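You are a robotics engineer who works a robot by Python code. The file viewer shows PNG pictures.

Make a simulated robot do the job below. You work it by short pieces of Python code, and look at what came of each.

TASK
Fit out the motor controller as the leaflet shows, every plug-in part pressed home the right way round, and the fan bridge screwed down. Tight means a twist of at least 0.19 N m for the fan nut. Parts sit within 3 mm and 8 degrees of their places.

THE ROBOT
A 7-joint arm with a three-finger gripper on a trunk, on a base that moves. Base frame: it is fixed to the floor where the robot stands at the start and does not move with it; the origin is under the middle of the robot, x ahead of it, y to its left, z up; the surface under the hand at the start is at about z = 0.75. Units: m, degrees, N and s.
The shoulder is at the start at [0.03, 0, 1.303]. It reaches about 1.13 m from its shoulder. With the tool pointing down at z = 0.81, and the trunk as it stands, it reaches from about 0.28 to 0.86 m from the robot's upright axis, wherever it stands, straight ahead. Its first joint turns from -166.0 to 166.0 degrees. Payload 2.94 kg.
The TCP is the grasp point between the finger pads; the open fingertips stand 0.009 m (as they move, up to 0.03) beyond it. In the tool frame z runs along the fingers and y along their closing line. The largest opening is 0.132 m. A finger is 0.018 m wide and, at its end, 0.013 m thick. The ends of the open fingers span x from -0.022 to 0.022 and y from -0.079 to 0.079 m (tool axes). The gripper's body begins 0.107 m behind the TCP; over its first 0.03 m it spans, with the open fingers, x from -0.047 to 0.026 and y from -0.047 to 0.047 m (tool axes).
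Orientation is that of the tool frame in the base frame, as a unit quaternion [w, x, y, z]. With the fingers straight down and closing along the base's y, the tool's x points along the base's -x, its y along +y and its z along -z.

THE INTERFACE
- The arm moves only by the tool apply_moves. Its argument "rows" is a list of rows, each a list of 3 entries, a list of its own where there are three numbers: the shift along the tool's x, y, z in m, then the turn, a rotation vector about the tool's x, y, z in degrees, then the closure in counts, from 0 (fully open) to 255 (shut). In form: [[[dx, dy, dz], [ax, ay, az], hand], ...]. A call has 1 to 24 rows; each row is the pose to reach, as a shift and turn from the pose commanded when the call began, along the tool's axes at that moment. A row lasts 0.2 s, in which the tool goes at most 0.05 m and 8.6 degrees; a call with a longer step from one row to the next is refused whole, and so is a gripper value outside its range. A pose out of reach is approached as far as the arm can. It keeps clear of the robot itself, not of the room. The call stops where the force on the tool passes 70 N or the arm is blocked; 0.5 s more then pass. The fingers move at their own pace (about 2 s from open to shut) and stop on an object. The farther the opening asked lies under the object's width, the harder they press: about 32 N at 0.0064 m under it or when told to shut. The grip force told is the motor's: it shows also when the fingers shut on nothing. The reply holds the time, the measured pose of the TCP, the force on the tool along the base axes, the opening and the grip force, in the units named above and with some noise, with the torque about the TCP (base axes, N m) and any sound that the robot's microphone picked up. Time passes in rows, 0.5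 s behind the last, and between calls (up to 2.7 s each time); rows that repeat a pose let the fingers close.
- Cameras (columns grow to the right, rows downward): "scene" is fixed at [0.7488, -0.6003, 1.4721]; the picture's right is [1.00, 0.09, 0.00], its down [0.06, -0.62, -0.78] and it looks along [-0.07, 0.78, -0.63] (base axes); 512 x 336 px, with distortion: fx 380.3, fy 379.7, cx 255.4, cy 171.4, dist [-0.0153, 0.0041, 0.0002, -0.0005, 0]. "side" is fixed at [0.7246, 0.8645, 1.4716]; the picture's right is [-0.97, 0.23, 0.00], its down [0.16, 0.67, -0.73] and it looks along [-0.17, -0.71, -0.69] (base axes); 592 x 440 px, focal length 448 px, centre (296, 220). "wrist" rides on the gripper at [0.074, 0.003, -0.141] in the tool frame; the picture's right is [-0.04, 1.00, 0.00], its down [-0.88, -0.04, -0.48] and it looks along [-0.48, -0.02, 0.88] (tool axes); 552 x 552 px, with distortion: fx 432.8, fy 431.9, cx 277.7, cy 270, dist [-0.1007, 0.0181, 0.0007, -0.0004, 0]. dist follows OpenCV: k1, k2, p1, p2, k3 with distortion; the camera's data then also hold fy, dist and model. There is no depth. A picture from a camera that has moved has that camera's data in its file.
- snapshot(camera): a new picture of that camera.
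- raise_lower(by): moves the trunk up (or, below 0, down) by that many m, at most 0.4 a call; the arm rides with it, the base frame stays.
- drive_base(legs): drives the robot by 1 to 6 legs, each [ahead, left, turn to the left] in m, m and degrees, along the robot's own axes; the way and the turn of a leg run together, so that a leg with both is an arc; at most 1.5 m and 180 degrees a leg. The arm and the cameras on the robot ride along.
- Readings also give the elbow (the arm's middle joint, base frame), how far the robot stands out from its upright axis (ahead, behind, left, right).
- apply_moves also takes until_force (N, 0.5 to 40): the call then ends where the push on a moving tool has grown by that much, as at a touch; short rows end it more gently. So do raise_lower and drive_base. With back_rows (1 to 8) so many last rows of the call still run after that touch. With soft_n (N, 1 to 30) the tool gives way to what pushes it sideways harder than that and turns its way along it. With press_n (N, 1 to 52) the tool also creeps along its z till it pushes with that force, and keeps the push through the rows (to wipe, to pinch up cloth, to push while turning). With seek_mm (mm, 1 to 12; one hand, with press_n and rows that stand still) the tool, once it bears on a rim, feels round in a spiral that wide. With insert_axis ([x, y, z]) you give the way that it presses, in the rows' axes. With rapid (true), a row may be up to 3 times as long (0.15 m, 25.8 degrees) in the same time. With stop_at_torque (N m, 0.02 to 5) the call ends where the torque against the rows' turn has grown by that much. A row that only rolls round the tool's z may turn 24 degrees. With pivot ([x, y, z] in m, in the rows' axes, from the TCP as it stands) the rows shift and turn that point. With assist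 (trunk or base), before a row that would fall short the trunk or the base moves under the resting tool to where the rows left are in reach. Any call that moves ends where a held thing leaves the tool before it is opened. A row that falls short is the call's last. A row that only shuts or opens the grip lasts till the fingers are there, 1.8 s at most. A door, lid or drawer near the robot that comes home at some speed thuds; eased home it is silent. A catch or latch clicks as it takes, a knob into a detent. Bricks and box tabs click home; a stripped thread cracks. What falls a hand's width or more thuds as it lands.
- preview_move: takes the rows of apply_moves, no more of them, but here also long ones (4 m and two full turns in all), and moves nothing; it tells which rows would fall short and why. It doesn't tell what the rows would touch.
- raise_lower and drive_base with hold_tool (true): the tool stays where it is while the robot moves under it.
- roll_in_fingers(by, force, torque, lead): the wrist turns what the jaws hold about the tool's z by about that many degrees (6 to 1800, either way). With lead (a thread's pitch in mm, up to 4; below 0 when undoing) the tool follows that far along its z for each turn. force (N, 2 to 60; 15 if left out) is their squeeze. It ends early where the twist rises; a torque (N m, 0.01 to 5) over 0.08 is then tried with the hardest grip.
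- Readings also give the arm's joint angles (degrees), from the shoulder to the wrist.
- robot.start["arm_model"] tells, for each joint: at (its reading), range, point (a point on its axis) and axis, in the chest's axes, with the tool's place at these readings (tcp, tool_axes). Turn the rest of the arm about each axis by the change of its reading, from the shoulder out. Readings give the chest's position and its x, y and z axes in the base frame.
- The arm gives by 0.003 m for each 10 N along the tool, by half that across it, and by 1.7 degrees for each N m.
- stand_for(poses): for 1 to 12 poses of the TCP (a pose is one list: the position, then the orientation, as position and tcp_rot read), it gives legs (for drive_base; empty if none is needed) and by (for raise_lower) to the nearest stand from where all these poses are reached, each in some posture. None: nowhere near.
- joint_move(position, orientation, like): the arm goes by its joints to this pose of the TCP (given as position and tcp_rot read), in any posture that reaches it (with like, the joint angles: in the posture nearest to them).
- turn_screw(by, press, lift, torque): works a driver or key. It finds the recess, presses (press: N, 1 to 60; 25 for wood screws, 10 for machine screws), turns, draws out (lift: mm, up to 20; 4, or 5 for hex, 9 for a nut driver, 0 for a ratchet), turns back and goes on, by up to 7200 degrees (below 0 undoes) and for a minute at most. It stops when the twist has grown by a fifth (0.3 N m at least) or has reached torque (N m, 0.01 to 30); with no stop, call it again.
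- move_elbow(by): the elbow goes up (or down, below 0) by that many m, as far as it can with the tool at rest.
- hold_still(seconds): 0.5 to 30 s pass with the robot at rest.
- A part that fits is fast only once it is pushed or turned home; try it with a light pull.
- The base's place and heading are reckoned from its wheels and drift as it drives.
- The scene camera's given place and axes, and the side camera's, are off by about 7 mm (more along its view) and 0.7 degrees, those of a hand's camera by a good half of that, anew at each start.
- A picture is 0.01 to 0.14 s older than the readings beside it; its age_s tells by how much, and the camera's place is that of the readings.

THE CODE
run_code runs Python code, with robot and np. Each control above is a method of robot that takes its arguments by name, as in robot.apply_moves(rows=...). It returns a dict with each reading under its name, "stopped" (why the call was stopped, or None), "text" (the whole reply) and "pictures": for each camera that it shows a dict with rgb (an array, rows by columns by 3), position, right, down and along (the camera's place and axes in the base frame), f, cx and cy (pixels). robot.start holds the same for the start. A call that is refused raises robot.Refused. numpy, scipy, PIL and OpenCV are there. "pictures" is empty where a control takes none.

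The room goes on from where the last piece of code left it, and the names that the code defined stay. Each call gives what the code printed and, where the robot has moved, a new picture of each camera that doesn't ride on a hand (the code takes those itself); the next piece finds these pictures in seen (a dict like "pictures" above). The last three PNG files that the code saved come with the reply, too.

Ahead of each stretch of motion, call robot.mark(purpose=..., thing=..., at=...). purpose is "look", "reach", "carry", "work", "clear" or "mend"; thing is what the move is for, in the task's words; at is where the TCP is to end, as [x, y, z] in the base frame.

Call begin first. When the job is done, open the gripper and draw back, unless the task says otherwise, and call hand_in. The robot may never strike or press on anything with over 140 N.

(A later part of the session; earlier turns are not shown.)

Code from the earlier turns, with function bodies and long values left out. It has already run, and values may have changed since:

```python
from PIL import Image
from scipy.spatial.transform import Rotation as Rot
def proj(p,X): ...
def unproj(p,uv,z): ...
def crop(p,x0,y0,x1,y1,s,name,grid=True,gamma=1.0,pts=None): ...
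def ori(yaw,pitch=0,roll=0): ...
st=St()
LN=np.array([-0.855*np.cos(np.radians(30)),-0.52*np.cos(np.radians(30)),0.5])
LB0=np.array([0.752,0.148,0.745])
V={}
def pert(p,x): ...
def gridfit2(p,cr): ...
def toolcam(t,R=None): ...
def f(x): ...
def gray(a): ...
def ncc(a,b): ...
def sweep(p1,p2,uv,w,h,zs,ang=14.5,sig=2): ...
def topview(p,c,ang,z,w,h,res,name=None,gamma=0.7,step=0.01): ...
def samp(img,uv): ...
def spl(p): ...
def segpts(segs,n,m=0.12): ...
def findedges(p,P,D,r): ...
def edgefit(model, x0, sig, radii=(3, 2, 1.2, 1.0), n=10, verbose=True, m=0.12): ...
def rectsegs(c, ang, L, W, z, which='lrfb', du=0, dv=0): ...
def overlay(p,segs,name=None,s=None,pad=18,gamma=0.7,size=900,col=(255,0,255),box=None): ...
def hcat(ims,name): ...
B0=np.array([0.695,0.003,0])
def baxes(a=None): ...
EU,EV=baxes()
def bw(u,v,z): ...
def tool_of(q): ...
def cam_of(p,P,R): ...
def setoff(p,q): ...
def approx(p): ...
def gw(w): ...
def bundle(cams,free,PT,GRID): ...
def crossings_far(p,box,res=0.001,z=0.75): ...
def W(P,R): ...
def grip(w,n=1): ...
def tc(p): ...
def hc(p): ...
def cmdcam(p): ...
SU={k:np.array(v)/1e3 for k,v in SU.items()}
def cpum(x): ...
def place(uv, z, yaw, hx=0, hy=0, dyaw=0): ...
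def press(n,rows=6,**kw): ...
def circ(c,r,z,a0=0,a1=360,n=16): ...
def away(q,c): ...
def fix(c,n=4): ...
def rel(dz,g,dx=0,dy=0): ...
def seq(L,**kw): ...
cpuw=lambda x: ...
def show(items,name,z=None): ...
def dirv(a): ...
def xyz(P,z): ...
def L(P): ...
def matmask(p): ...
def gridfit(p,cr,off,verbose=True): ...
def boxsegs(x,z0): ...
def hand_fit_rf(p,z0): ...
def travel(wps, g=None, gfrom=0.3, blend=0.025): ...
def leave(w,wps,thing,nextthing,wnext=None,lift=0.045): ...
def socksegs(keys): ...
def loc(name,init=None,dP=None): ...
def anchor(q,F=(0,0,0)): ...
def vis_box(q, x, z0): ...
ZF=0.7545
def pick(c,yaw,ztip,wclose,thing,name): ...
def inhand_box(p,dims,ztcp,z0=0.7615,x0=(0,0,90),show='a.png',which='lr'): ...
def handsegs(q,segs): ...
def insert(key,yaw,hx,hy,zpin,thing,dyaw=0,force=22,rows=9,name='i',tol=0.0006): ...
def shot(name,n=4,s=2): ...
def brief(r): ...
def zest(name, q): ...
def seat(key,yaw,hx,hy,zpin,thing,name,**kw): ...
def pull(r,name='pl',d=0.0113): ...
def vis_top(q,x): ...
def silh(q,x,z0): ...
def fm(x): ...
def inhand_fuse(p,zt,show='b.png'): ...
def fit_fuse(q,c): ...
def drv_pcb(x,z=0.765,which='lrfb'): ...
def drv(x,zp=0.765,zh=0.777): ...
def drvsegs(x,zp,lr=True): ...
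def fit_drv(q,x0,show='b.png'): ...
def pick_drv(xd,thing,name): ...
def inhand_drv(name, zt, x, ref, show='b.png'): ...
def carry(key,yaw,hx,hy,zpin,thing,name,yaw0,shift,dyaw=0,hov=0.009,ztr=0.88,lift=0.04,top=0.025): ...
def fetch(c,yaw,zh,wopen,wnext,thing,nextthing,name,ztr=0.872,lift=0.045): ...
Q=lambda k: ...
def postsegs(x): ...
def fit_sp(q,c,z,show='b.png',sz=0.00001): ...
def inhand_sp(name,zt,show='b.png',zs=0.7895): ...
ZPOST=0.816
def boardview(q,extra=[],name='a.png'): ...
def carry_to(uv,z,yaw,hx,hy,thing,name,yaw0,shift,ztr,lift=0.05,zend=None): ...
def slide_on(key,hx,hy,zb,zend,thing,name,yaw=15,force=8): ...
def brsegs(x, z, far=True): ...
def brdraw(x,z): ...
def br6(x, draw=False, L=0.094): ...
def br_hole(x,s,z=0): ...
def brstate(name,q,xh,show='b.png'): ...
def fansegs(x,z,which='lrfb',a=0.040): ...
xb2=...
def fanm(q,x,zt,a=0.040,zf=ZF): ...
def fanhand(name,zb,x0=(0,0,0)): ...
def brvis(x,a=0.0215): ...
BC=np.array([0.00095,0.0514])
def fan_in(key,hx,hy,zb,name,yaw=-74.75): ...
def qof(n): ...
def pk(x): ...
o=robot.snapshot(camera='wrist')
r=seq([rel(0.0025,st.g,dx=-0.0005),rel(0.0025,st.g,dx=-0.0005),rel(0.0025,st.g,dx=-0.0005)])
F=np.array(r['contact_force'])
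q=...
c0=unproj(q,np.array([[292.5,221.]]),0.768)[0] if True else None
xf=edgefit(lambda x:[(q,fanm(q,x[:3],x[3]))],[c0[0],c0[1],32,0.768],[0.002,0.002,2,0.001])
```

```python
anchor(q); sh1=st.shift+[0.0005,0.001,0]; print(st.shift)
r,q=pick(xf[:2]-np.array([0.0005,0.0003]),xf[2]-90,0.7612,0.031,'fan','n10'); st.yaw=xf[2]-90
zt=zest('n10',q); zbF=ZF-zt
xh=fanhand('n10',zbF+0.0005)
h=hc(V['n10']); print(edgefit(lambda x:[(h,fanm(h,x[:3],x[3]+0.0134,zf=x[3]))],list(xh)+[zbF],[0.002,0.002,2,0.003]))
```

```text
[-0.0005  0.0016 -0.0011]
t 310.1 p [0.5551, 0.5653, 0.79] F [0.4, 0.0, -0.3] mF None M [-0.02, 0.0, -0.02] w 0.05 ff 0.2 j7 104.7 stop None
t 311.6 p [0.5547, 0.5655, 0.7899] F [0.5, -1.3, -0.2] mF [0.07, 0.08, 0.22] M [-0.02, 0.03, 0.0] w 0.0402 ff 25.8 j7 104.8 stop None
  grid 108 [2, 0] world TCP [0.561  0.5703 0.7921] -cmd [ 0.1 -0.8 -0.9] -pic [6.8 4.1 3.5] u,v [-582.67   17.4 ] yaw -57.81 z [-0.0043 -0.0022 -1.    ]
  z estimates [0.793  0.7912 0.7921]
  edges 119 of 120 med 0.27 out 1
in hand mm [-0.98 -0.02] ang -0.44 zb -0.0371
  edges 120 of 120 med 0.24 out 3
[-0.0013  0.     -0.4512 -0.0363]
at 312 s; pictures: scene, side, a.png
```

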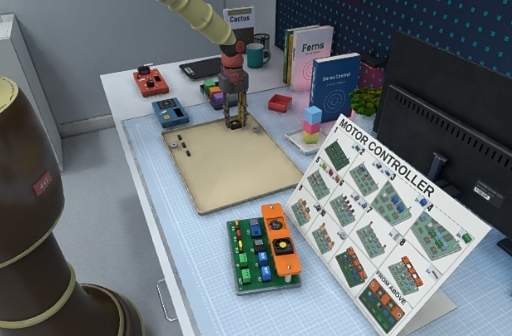

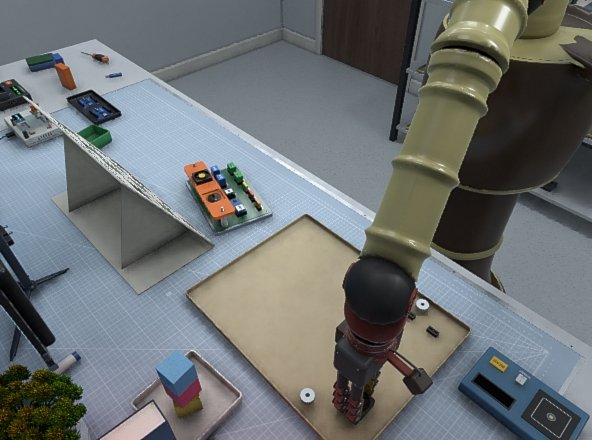

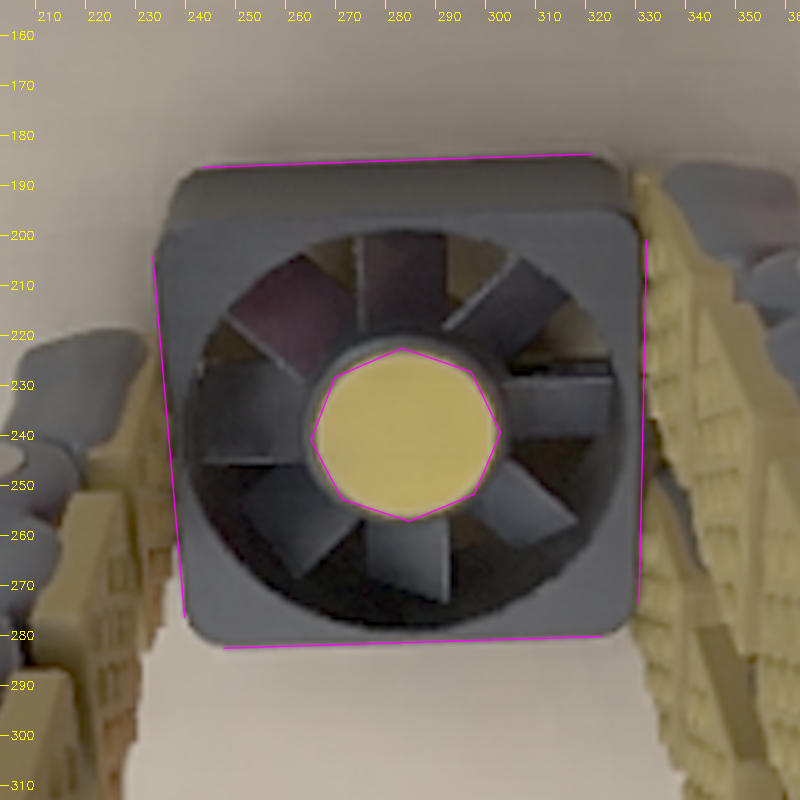

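```python
anchor(q); hx,hy,zbF=-0.0009,0.0,-0.0374
r,q=carry_to(SU['fL'],0.861,-74.6,hx,hy,'fan','n11',st.yaw,sh1-[0.0015,0.0005,0],0.888,zend=0.8405)
crop(V['n11'],120,20,450,440,2.5,'a.png');
```

```text
t 316.1 p [0.7275, 0.0462, 0.8585] F [0.3, -0.3, 0.6] mF None M [-0.05, 0.0, 0.01] w 0.0402 ff 25.9 j7 77.8 stop None
  grid 351 [2, 0] world TCP [0.7308 0.0517 0.8601] -cmd [-4.5  0.5 -0.9] -pic [2.4 4.3 1.2] u,v [-37.8   47.21] yaw -74.42 z [ 0.0073  0.0047 -1.    ]
at 316 s; pictures: scene, side, a.png
```

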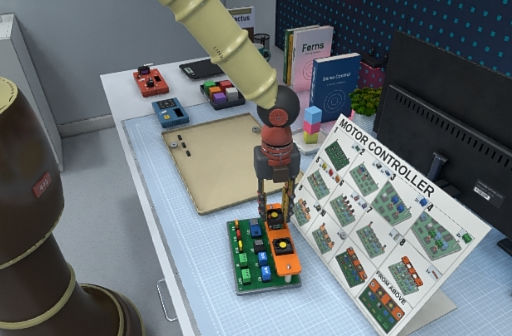

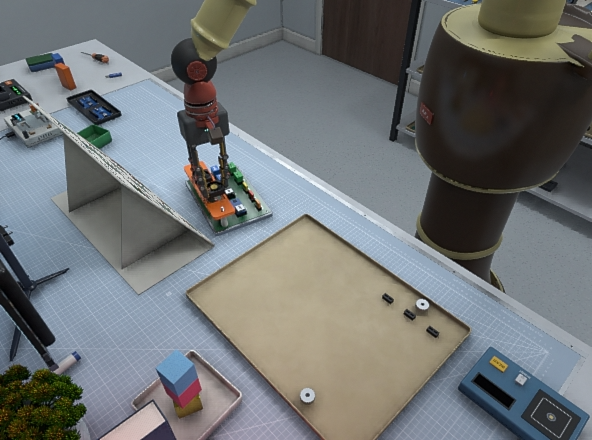

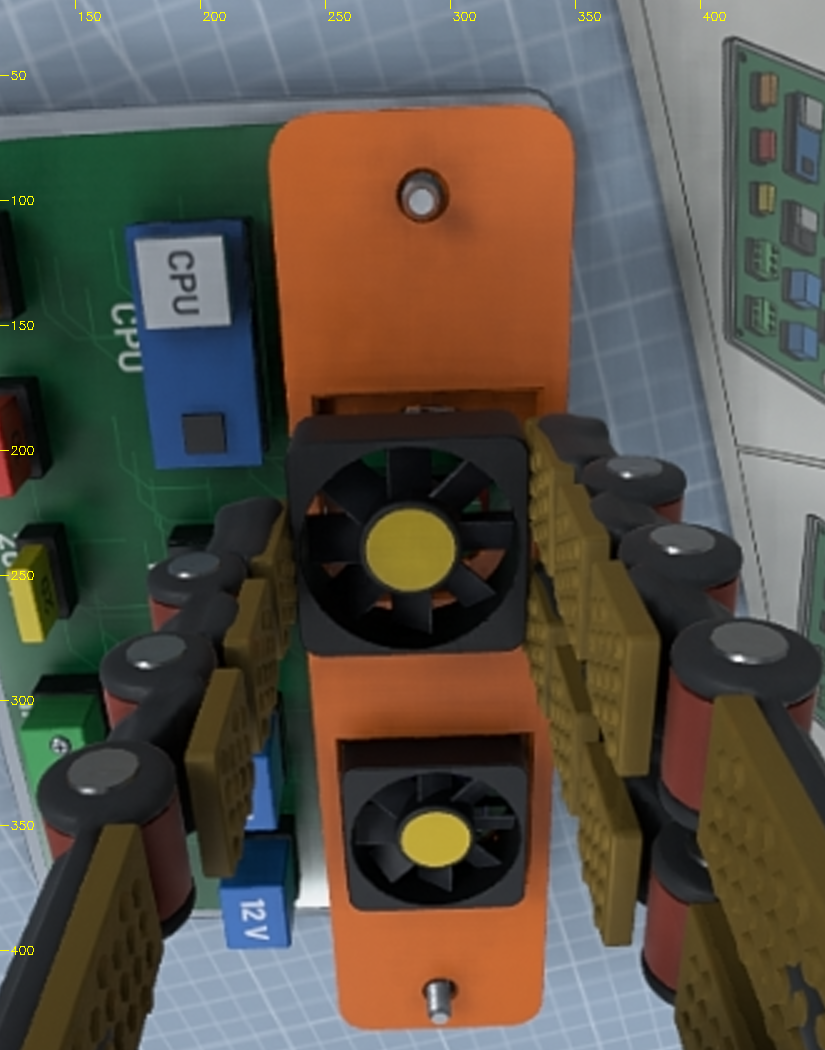

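```python
def brvis2(x,a=0.0215):
    R=Rot.from_euler('z',x[3],degrees=True).as_matrix(); P=lambda s,t,z=0:x[:3]+R@[s,t,z]
    S=[(P(a_,sg*0.026),P(b,sg*0.026)) for sg in (-1,1) for a_,b in ((-0.098,-0.06),(0.06,0.098))]
    S+=[(P(0.108,-0.016),P(0.108,0.016)),(P(-0.108,-0.016),P(-0.108,0.016))]
    S+=[(P(-0.038-a,-0.018),P(-0.038-a,0.018)),(P(0.038-a,-0.018),P(0.038-a,0.018))]
    return S
xb=edgefit(lambda x:[(q,brvis2(x))],list(bw(BC[0],BC[1],0.808))+[-75],[0.002,0.002,0.002,1])
print(xb,'u,v',(xb[:3]-B0)@EU,(xb[:3]-B0)@EV)
cl=br_hole(np.r_[xb[:3],0,0,xb[3]],-0.038); print('pocket',(cl-B0)@EU,(cl-B0)@EV)
xh=fanhand('n11',zbF+0.0003)
overlay(q,brvis2(xb)+circ(bw(*SU['pR'],0),0.002,ZPOST)+circ(bw(*SU['pL'],0),0.002,ZPOST),'b.png',pad=15,size=1300);
```

```text
edges 80 of 80 med 0.21 out 1
[  0.7451   0.0153   0.808  -74.8859] u,v 0.001072256691995276 0.05163034808576811
pocket -0.03692766791884767 0.051554654160973906
  edges 120 of 120 med 0.34 out 2
in hand mm [-0.98  0.03] ang -0.02 zb -0.0371
at 316 s; pictures: a.png, b.png
```

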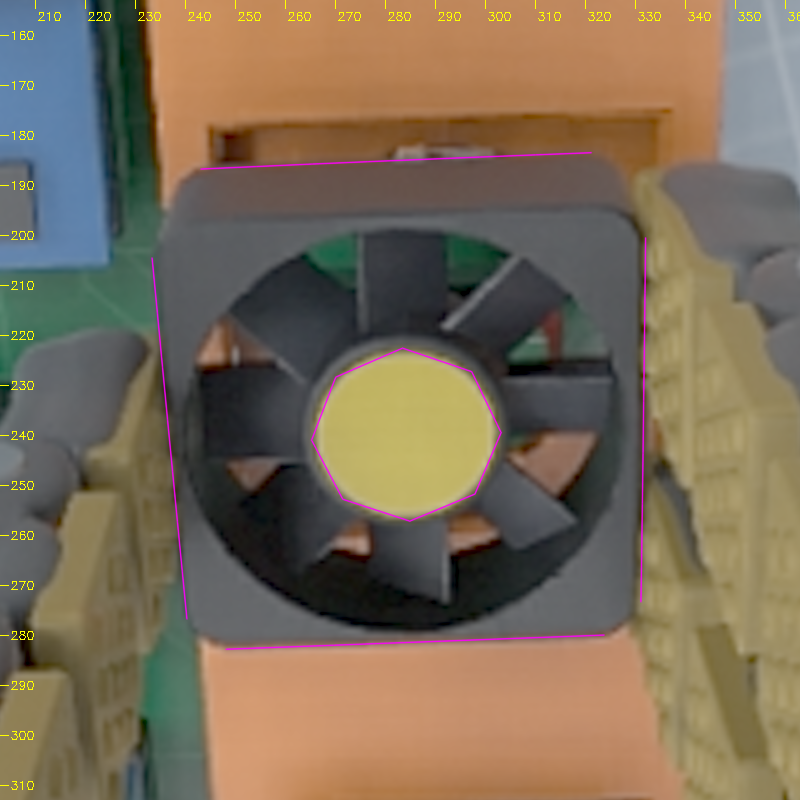

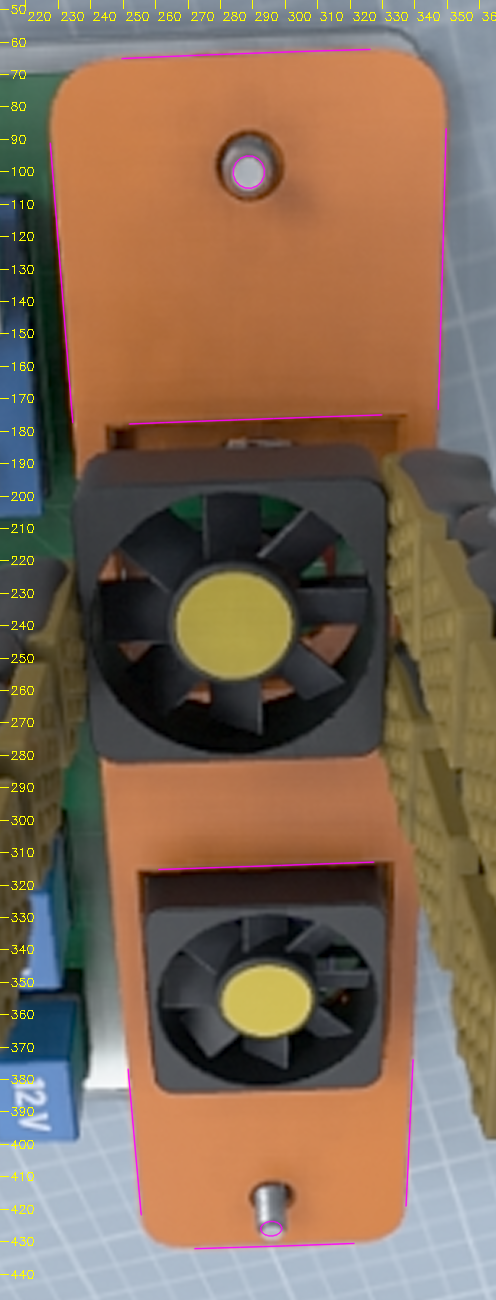

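```python
SU['fL']=(-0.03693,0.05155-0.0006); ZB=0.808
anchor(q); st.yaw=-74.7
r,q=fan_in('fL',-0.001,0,zbF,'n12',yaw=-74.7); print(r['text'][:200])
crop(V['n12'],170,80,400,440,3,'a.png');
```

```text
t 317.3 p [0.7294, 0.0454, 0.845] F [0.9, -0.6, -1.3] mF None M [0.01, 0.02, 0.01] w 0.0402 ff 26.3 j7 78.2 stop None
  grid 289 [2, 0] world TCP [0.733  0.0505 0.8472] -cmd [-1.4 -0.4 -0.2] -pic [3.9 4.3 1. ] u,v [-36.01  49.03] yaw -74.92 z [-0.0024  0.0036 -1.    ]
  error mm [-1.97 -0.29]
t 317.9 p [0.7332, 0.0463, 0.8449] F [0.4, -0.1, -0.7] mF None M [-0.01, 0.0, 0.02] w 0.0402 ff 25.6 j7 79.3 stop None
  grid 302 [2, 0] world TCP [0.7355 0.0517 0.8477] -cmd [0.6 0.8 0.4] -pic [3.  3.9 1.5] u,v [-36.56  51.7 ] yaw -74.96 z [-0.0027 -0.0061 -1.    ]
  error mm [0.46 0.58]
t 319.6 p [0.7331, 0.0452, 0.8381] F [-0.1, 0.3, 0.0] mF None M [0.01, 0.02, 0.0] w 0.0402 ff 25.8 j7 79.1 stop stopped in row 6: the force on the tool changed by as much as was asked; the commanded pose now lies on the row's line, as far along as the tool got
  grid 268 [2, 0] world TCP [0.736  0.0505 0.8409] -cmd [2.9 5.3 2.8] -pic [2.9 4.4 2. ] u,v [-35.31  51.86] yaw -74.92 z [-0.003  -0.0055 -1.    ]
  lower end at 0.8035
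time_s: 319.6
position: [0.7331, 0.0452, 0.8381]
tcp_rot: [-0.001, 0.609, 0.794, -0.004]
contact_force: [-0.1, 0.3, 0.0]
moment: [0.01, 0.02, 0.0]
gripper_width: 0.0402
finger_force: 25.8
joint angles
at 320 s; pictures: scene, side, a.png
```

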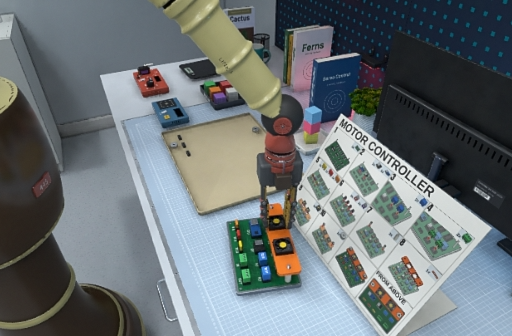

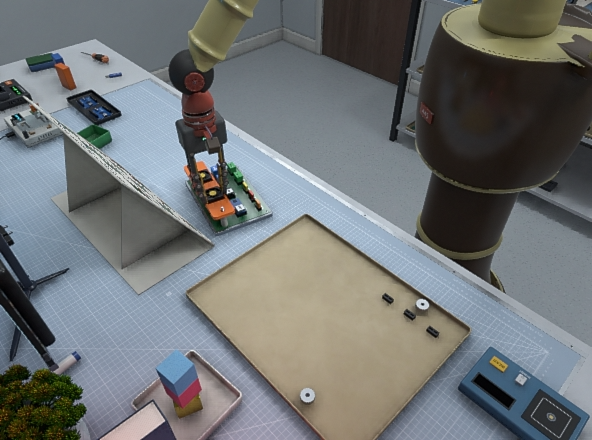

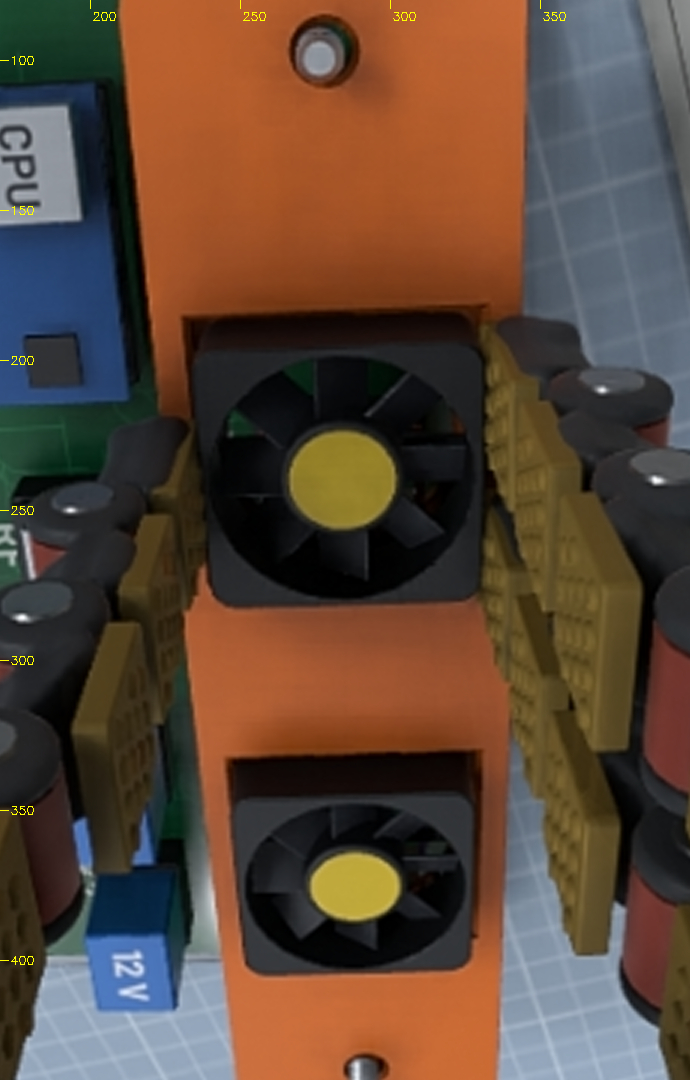

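```python
robot.mark(purpose='work',thing='fan',at=L(tool_of(q)[0]))
r=seq([rel(0,st.g,dx=-0.0005)]+[rel(0,st.g,dx=-0.001)]*4,press_n=20); print('heard' in r['text'])
shot('n13',s=0); q=loc('n13'); print('lower end',tool_of(q)[0][2]-0.0376)
Fz=r['contact_force'][2]; d=0.00046*(Fz-2.5)
robot.mark(purpose='clear',thing='fan',at=L(tool_of(q)[0]))
r=seq([rel(d*0.6,st.g,dx=0.0002),rel(d,st.g,dx=0.0004),rel(d,st.g,dx=0.0004),rel(d,st.g,dx=0.0004)])
shot('n14',s=0); q=loc('n14')
crop(V['n14'],170,80,400,440,3,'a.png');
```

```text
t 320.9 p [0.7332, 0.0454, 0.8377] F [-4.2, -2.0, 21.5] mF [-3.71, -0.78, 19.98] M [0.1, 0.22, 0.04] w 0.0402 ff 26.2 j7 78.8 stop None
False
  grid 259 [2, 0] world TCP [0.736  0.0507 0.8406] -cmd [2.8 5.3 2.9] -pic [2.3 4.4 2.9] u,v [-35.46  51.99] yaw -74.86 z [-0.0029 -0.0019 -1.    ]
lower end 0.8029848570269255
t 321.7 p [0.7327, 0.0467, 0.8389] F [-0.1, -0.7, 1.7] mF [-1.11, -1.15, 3.73] M [0.02, -0.01, 0.01] w 0.0402 ff 26.2 j7 79.1 stop None
  grid 266 [2, 0] world TCP [0.7361 0.051  0.8408] -cmd [ 2.5  5.6 -5.6] -pic [4.2 4.3 3.8] u,v [-35.73  52.17] yaw -74.90 z [-0.0027 -0.0049 -1.    ]
at 322 s; pictures: scene, side, a.png
```

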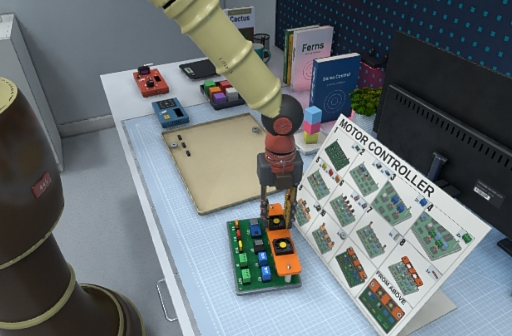

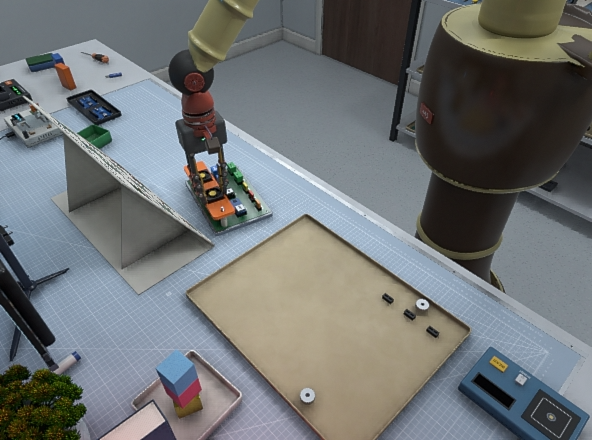

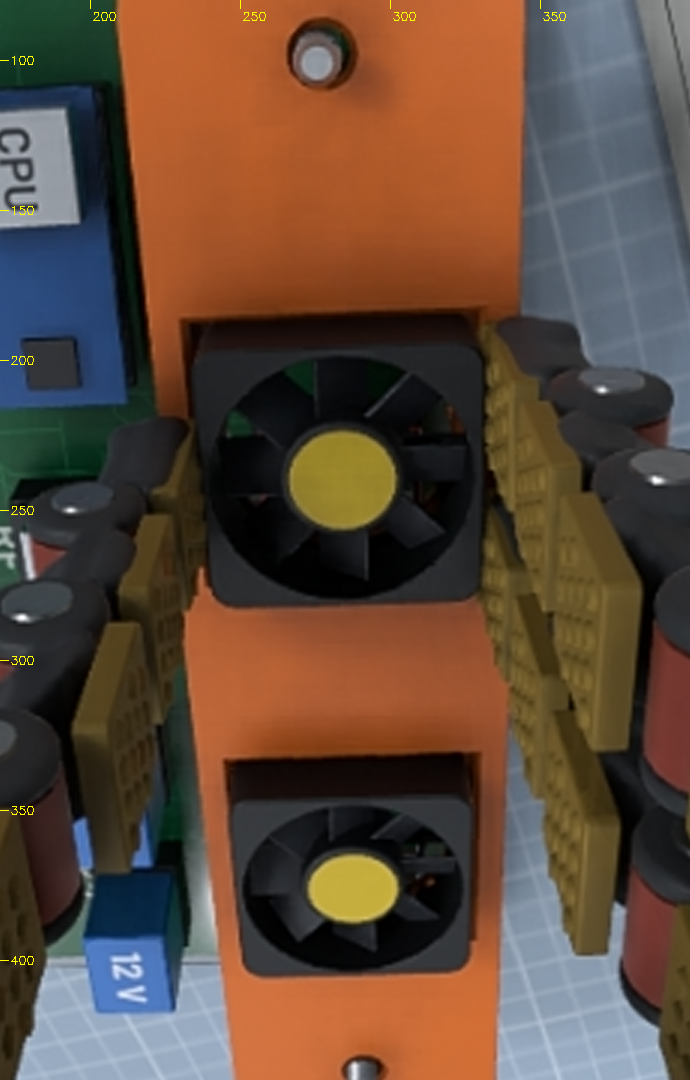

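```python
print(LN,LB0)
for key in ('pL','pR'):
    T=bw(*SU[key],0.846)
    print(key,'TCP dist',LN@(T-LB0),'azimuth',np.degrees(np.arctan2(T[1],T[0]-0.03)))
    for yaw in range(-180,181,30):
        R=ori(yaw); P=lambda a:T+R@np.array(a)
        cam=LN@(P([0.074,0.003,-0.141])-LB0)
        body=min(LN@(P([x,y,-0.107])-LB0) for x in (-0.047,0.026) for y in (-0.047,0.047))
        fin=min(LN@(P([x,y,z])-LB0) for x,y,z in [(sx*0.022,0.029,0.0318) for sx in (-1,1)]+[(sx*0.022,0.038,0.012) for sx in (-1,1)]+[(sx*0.009,-0.038,0.012) for sx in (-1,1)])
        print('  yaw',yaw,'cam %.3f body %.3f fingers %.3f'%(cam,body,fin))
s_=fix('side',8); crop(s_,270,280,450,420,6,'a.png');
```

```text
[-0.7405 -0.4503  0.5   ] [0.752 0.148 0.745]
pL TCP dist 0.09278599066220479 azimuth 8.735584029677824
  yaw -180 cam 0.110 body 0.106 fingers 0.063
  yaw -150 cam 0.099 body 0.123 fingers 0.058
  yaw -120 cam 0.106 body 0.107 fingers 0.048
  yaw -90 cam 0.128 body 0.100 fingers 0.046
  yaw -60 cam 0.159 body 0.105 fingers 0.051
  yaw -30 cam 0.192 body 0.091 fingers 0.046
  yaw 0 cam 0.217 body 0.090 fingers 0.048
  yaw 30 cam 0.227 body 0.105 fingers 0.057
  yaw 60 cam 0.221 body 0.091 fingers 0.064
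  yaw 90 cam 0.199 body 0.090 fingers 0.055
  yaw 120 cam 0.167 body 0.105 fingers 0.054
  yaw 150 cam 0.135 body 0.100 fingers 0.054
  yaw 180 cam 0.110 body 0.106 fingers 0.063
pR TCP dist 0.13864245133872422 azimuth -5.843878253286518
  yaw -180 cam 0.156 body 0.152 fingers 0.109
  yaw -150 cam 0.145 body 0.169 fingers 0.104
  yaw -120 cam 0.152 body 0.153 fingers 0.094
  yaw -90 cam 0.174 body 0.146 fingers 0.091
  yaw -60 cam 0.205 body 0.151 fingers 0.097
  yaw -30 cam 0.238 body 0.137 fingers 0.092
  yaw 0 cam 0.263 body 0.136 fingers 0.093
  yaw 30 cam 0.273 body 0.150 fingers 0.103
  yaw 60 cam 0.267 body 0.137 fingers 0.110
  yaw 90 cam 0.245 body 0.136 fingers 0.100
  yaw 120 cam 0.213 body 0.150 fingers 0.100
  yaw 150 cam 0.181 body 0.146 fingers 0.100
  yaw 180 cam 0.156 body 0.152 fingers 0.109
at 322 s; pictures: a.png
```

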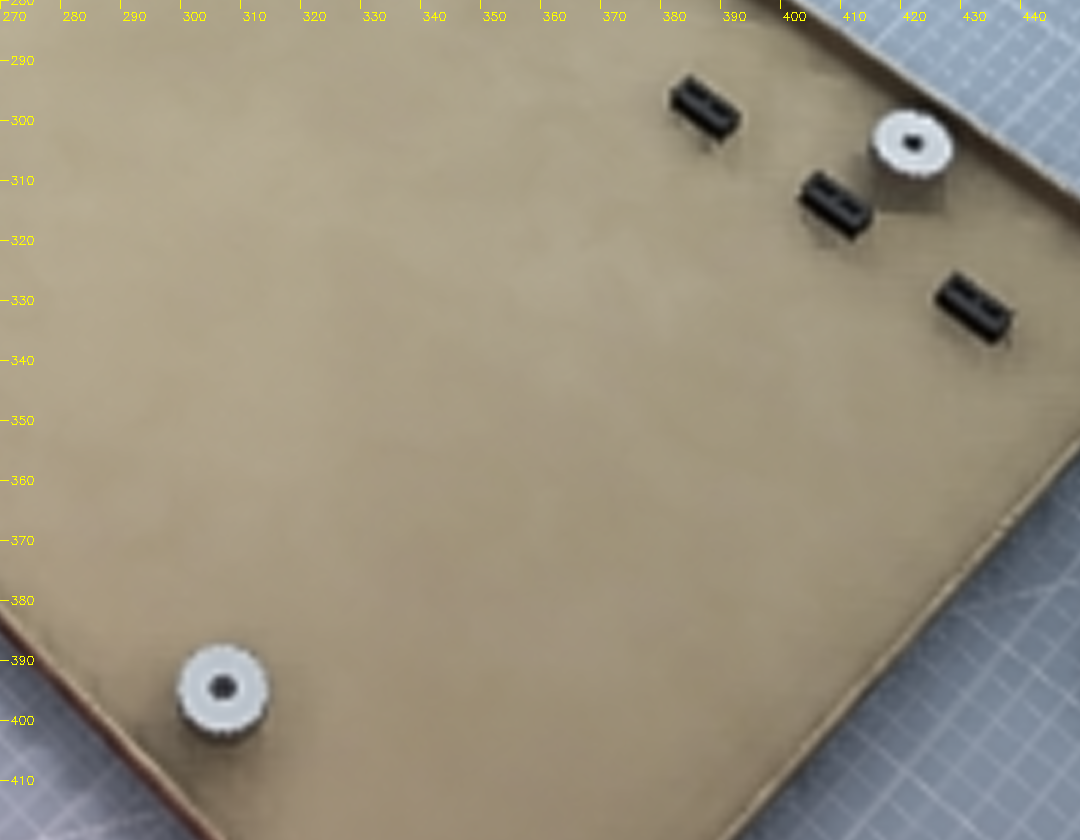

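```python
a=topview(s_,0.34,0.70,0.36,0.62,0.765,3000,None) if False else None
```

```text
at 322 s; pictures: none, as the robot has not moved
```

```python
NA=np.array([0.3779,0.4196]); NB=np.array([0.6376,0.5423])
a=topview(s_,NB,32,0.7655,0.11,0.11,0.00015); b=topview(s_,NA,32,0.7655,0.11,0.11,0.00015)
Image.fromarray(np.hstack([a,b])).save('a.png')
for n in V:
    try:
        qq=qof(n)
    except Exception: continue
    for nm,N in (('a',NA),('b',NB)):
        uv=proj(qq,np.array([[N[0],N[1],0.7675]]))[0]
        d=np.linalg.norm(qq['position']-[N[0],N[1],0.7675])
        if 20<uv[0]<530 and 20<uv[1]<470 and d<0.3 and (np.array([N[0],N[1],0.7675])-qq['position'])@qq['along']>0: print(n,nm,np.round(uv),round(d,3))
```

```text
r1 b [288. 306.] 0.232
r2 b [281. 326.] 0.212
k1 b [480.  42.] 0.221
k2 b [515.  48.] 0.196
t1 b [ 81. 379.] 0.293
t2 b [ 58. 403.] 0.278
f1 a [355. 311.] 0.241
f2 a [349. 339.] 0.221
f6 a [357. 222.] 0.215
f7 a [356. 242.] 0.197
f10 a [349. 119.] 0.199
f11 a [363. 122.] 0.18
d2o b [171. 447.] 0.285
d9 b [ 84. 378.] 0.3
d10o b [ 63. 413.] 0.281
d13 b [468. 249.] 0.244
d14o b [497. 272.] 0.222
n9 b [386. 330.] 0.242
n10 b [390. 356.] 0.224
at 322 s; pictures: a.png
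```

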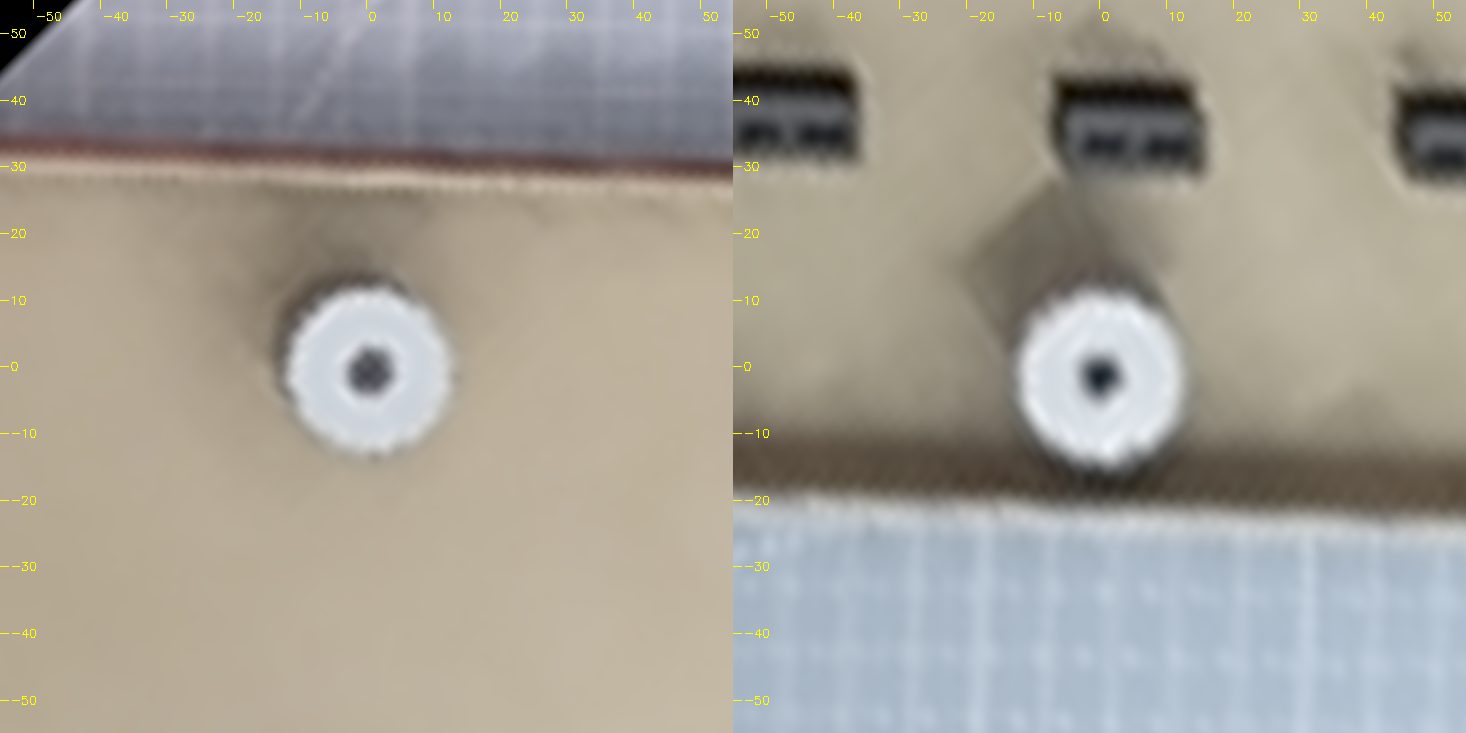

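```python
ims=[]
for n,N in (('f10',NA),('f11',NA),('f1',NA),('r1',NB),('d13',NB),('k1',NB)):
    qq=qof(n); uv=proj(qq,np.array([[N[0],N[1],0.762]]))[0]
    ims.append(crop(V[n],uv[0]-45,uv[1]-45,uv[0]+45,uv[1]+45,6,None,gamma=0.7)[:538,:538])
Image.fromarray(np.vstack([np.hstack(ims[:3]),np.hstack(ims[3:])])).save('a.png')
crop(V['l2b'],120,125,175,170,14,'b.png');
```

```text
at 322 s; pictures: a.png, b.png
```

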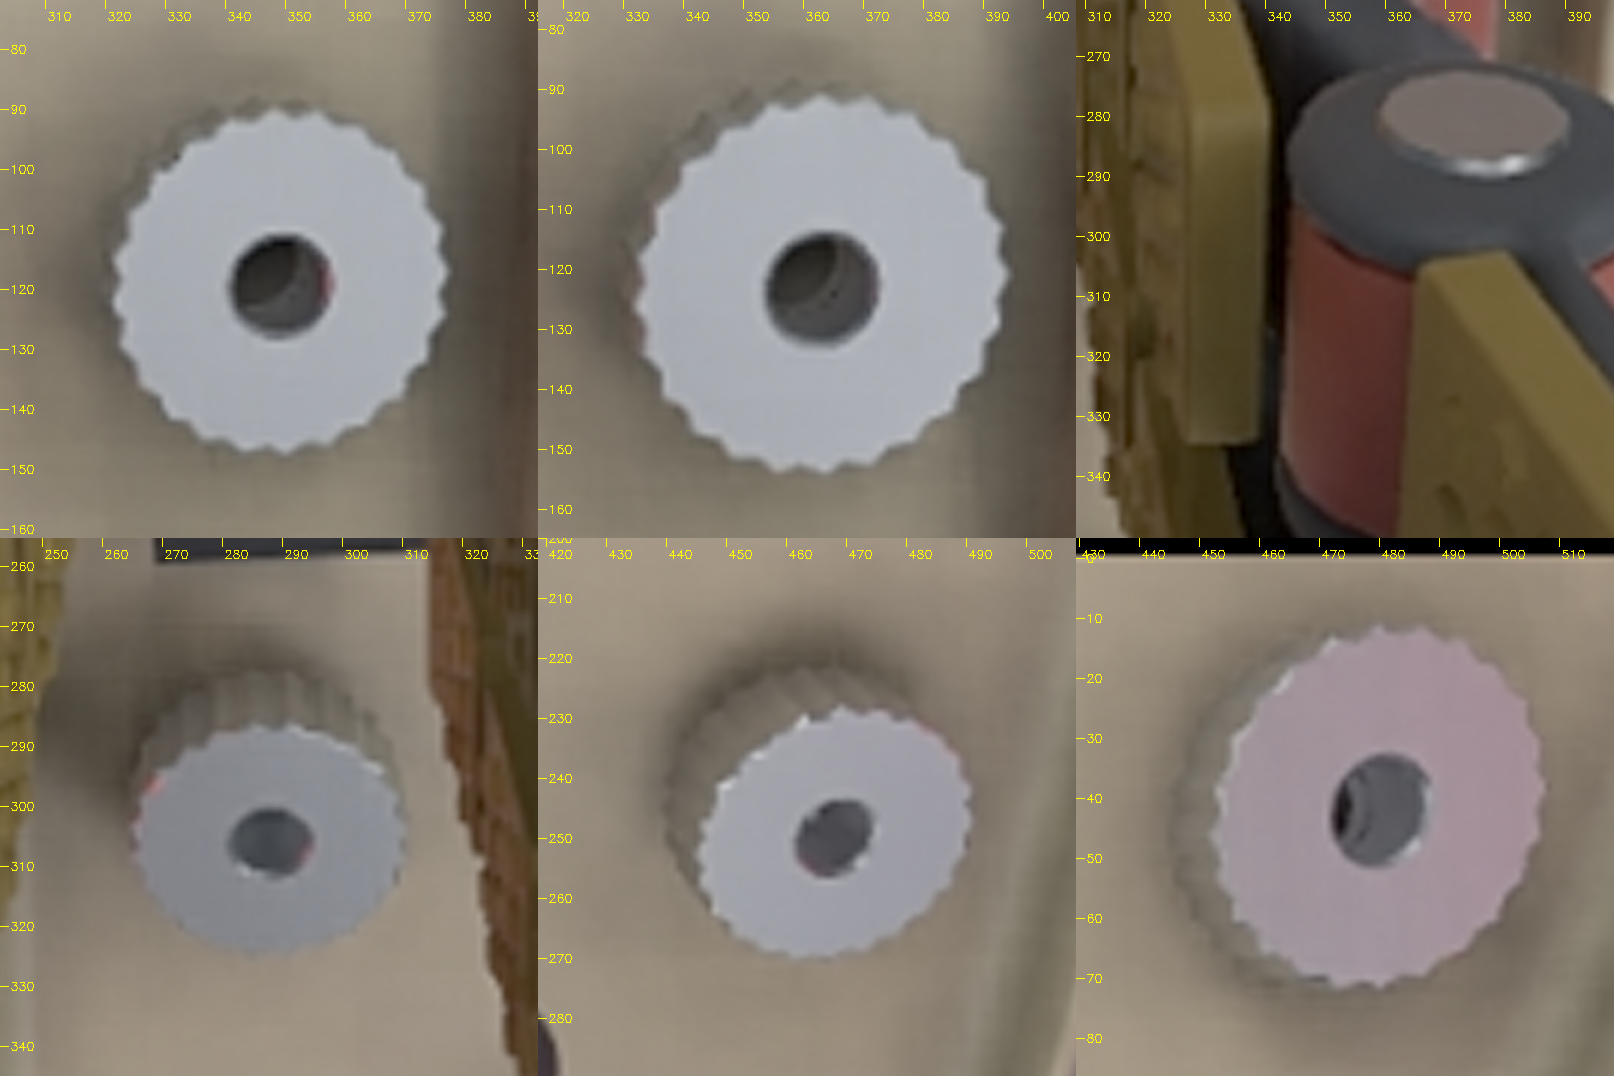

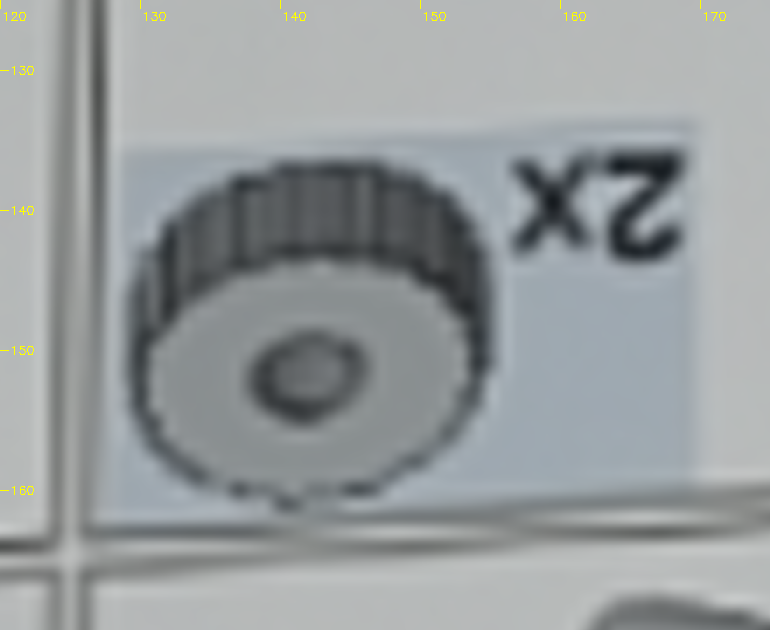

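```python
def nutm(c,z,r,rh): return circ(c,r,z,n=24)+circ(c,rh,z,n=12)
for names,N in ((('r1','d13','k1','r2'),NB),(('f10','f11'),NA)):
    qs=[qof(n) for n in names]
    x=edgefit(lambda x:[(qq,nutm(x[:2],x[2],x[3],x[4])) for qq in qs],[N[0],N[1],0.7675,0.0123,0.0037],[0.001,0.001,0.002,0.0005,0.0005],n=4); print(x)
    if N is NB: xnb=x
    else: xna=x
ims=[]
for n in ('r1','d13','k1'):
    qq=qof(n); x=xnb; d=qq['position'][:2]-x[:2]; a=np.degrees(np.arctan2(d[1],d[0])); uv=proj(qq,np.array([[x[0],x[1],0.762]]))[0]
    S=nutm(x[:2],*x[2:])+circ(x[:2],x[3],x[2]-0.010,a-60,a+60,4)+circ(x[:2],x[3],ZF,a-60,a+60,4)
    ims.append(overlay(qq,S,None,box=(uv[0]-40,uv[1]-40,uv[0]+40,uv[1]+40),s=8)[:636,:636])
Image.fromarray(np.hstack(ims)).save('a.png')
```

```text
edges 569 of 576 med 0.31 out 45
[0.6377 0.5423 0.7678 0.0121 0.0036]
  edges 288 of 288 med 0.28 out 10
[0.3778 0.4199 0.7678 0.012  0.0037]
at 322 s; pictures: a.png
```

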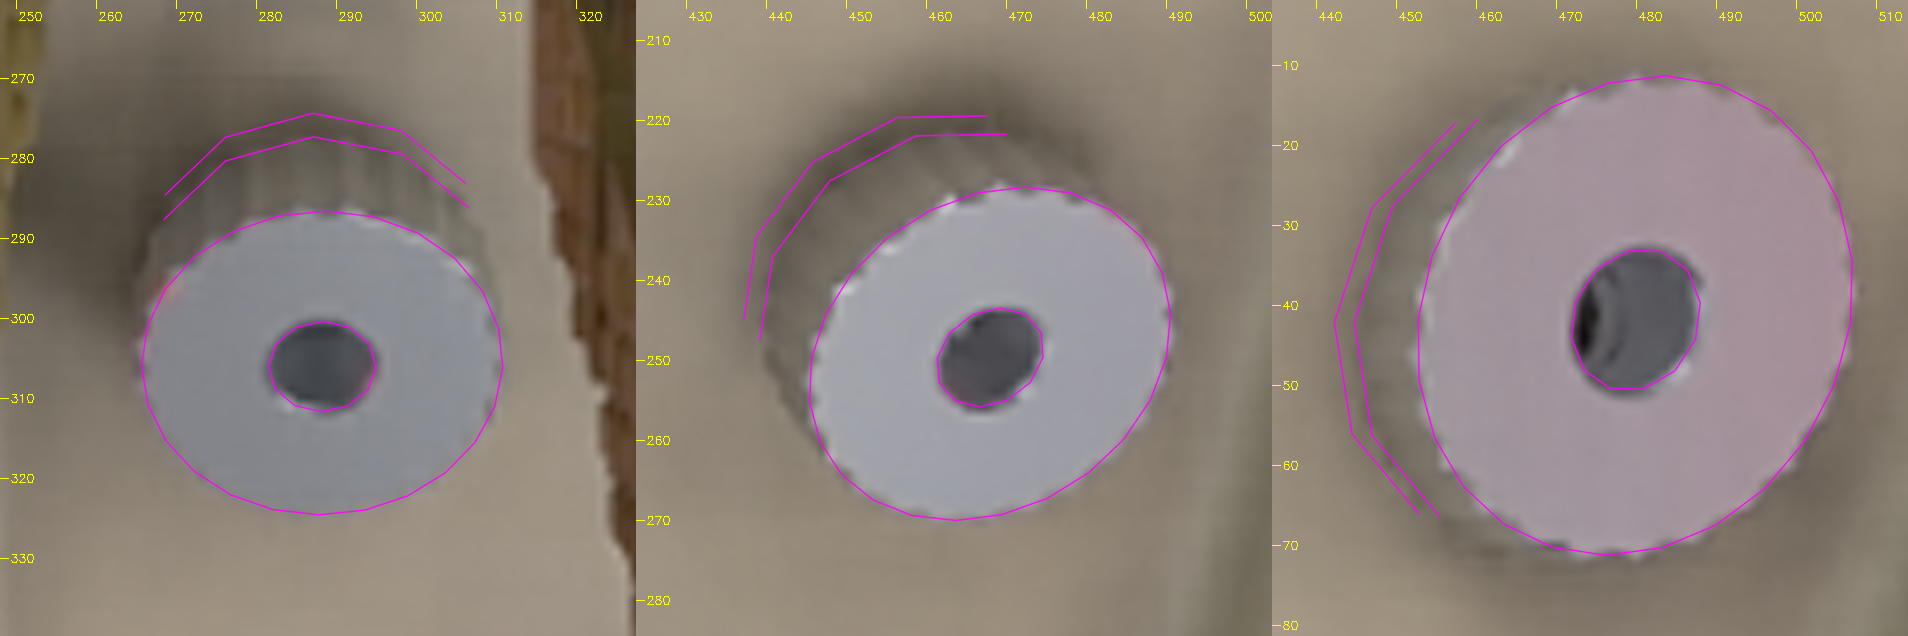

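```python
anchor(q,(0,0,2))
q=fetch(xnb[:2]-np.array([0.001,0.002]),30,0.816,0.050,0.037,'fan','fan nut','u1',ztr=0.885,lift=0.03)
x=edgefit(lambda x:[(q,nutm(x[:2],0.7678,0.0121,0.0036))],xnb[:2],[0.002,0.002],n=4); print(x); xn=x
overlay(q,nutm(x,0.7678,0.0121,0.0036),'a.png',pad=70,size=800);
```

```text
t 322.5 p [0.7316, 0.0458, 0.8372] F [-2.1, -0.8, 2.3] mF [0.05, -0.51, 2.7] M [0.02, 0.02, 0.03] w 0.0501 ff 0.2 j7 79.2 stop None
t 327.5 p [0.6313, 0.5359, 0.8116] F [-0.3, 0.4, 1.0] mF None M [-0.01, -0.03, 0.0] w 0.0367 ff 0.1 j7 11.6 stop None
  grid 203 [2, 0] world TCP [0.6363 0.5393 0.8137] -cmd [-0.3 -1.  -2.3] -pic [6.8 3.7 1.3] u,v [-533.18   82.13] yaw 30.24 z [ 0.0029  0.0018 -1.    ]
  edges 142 of 144 med 0.38 out 9
[0.6376 0.5424]
at 327 s; pictures: scene, side, w.png, a.png
```

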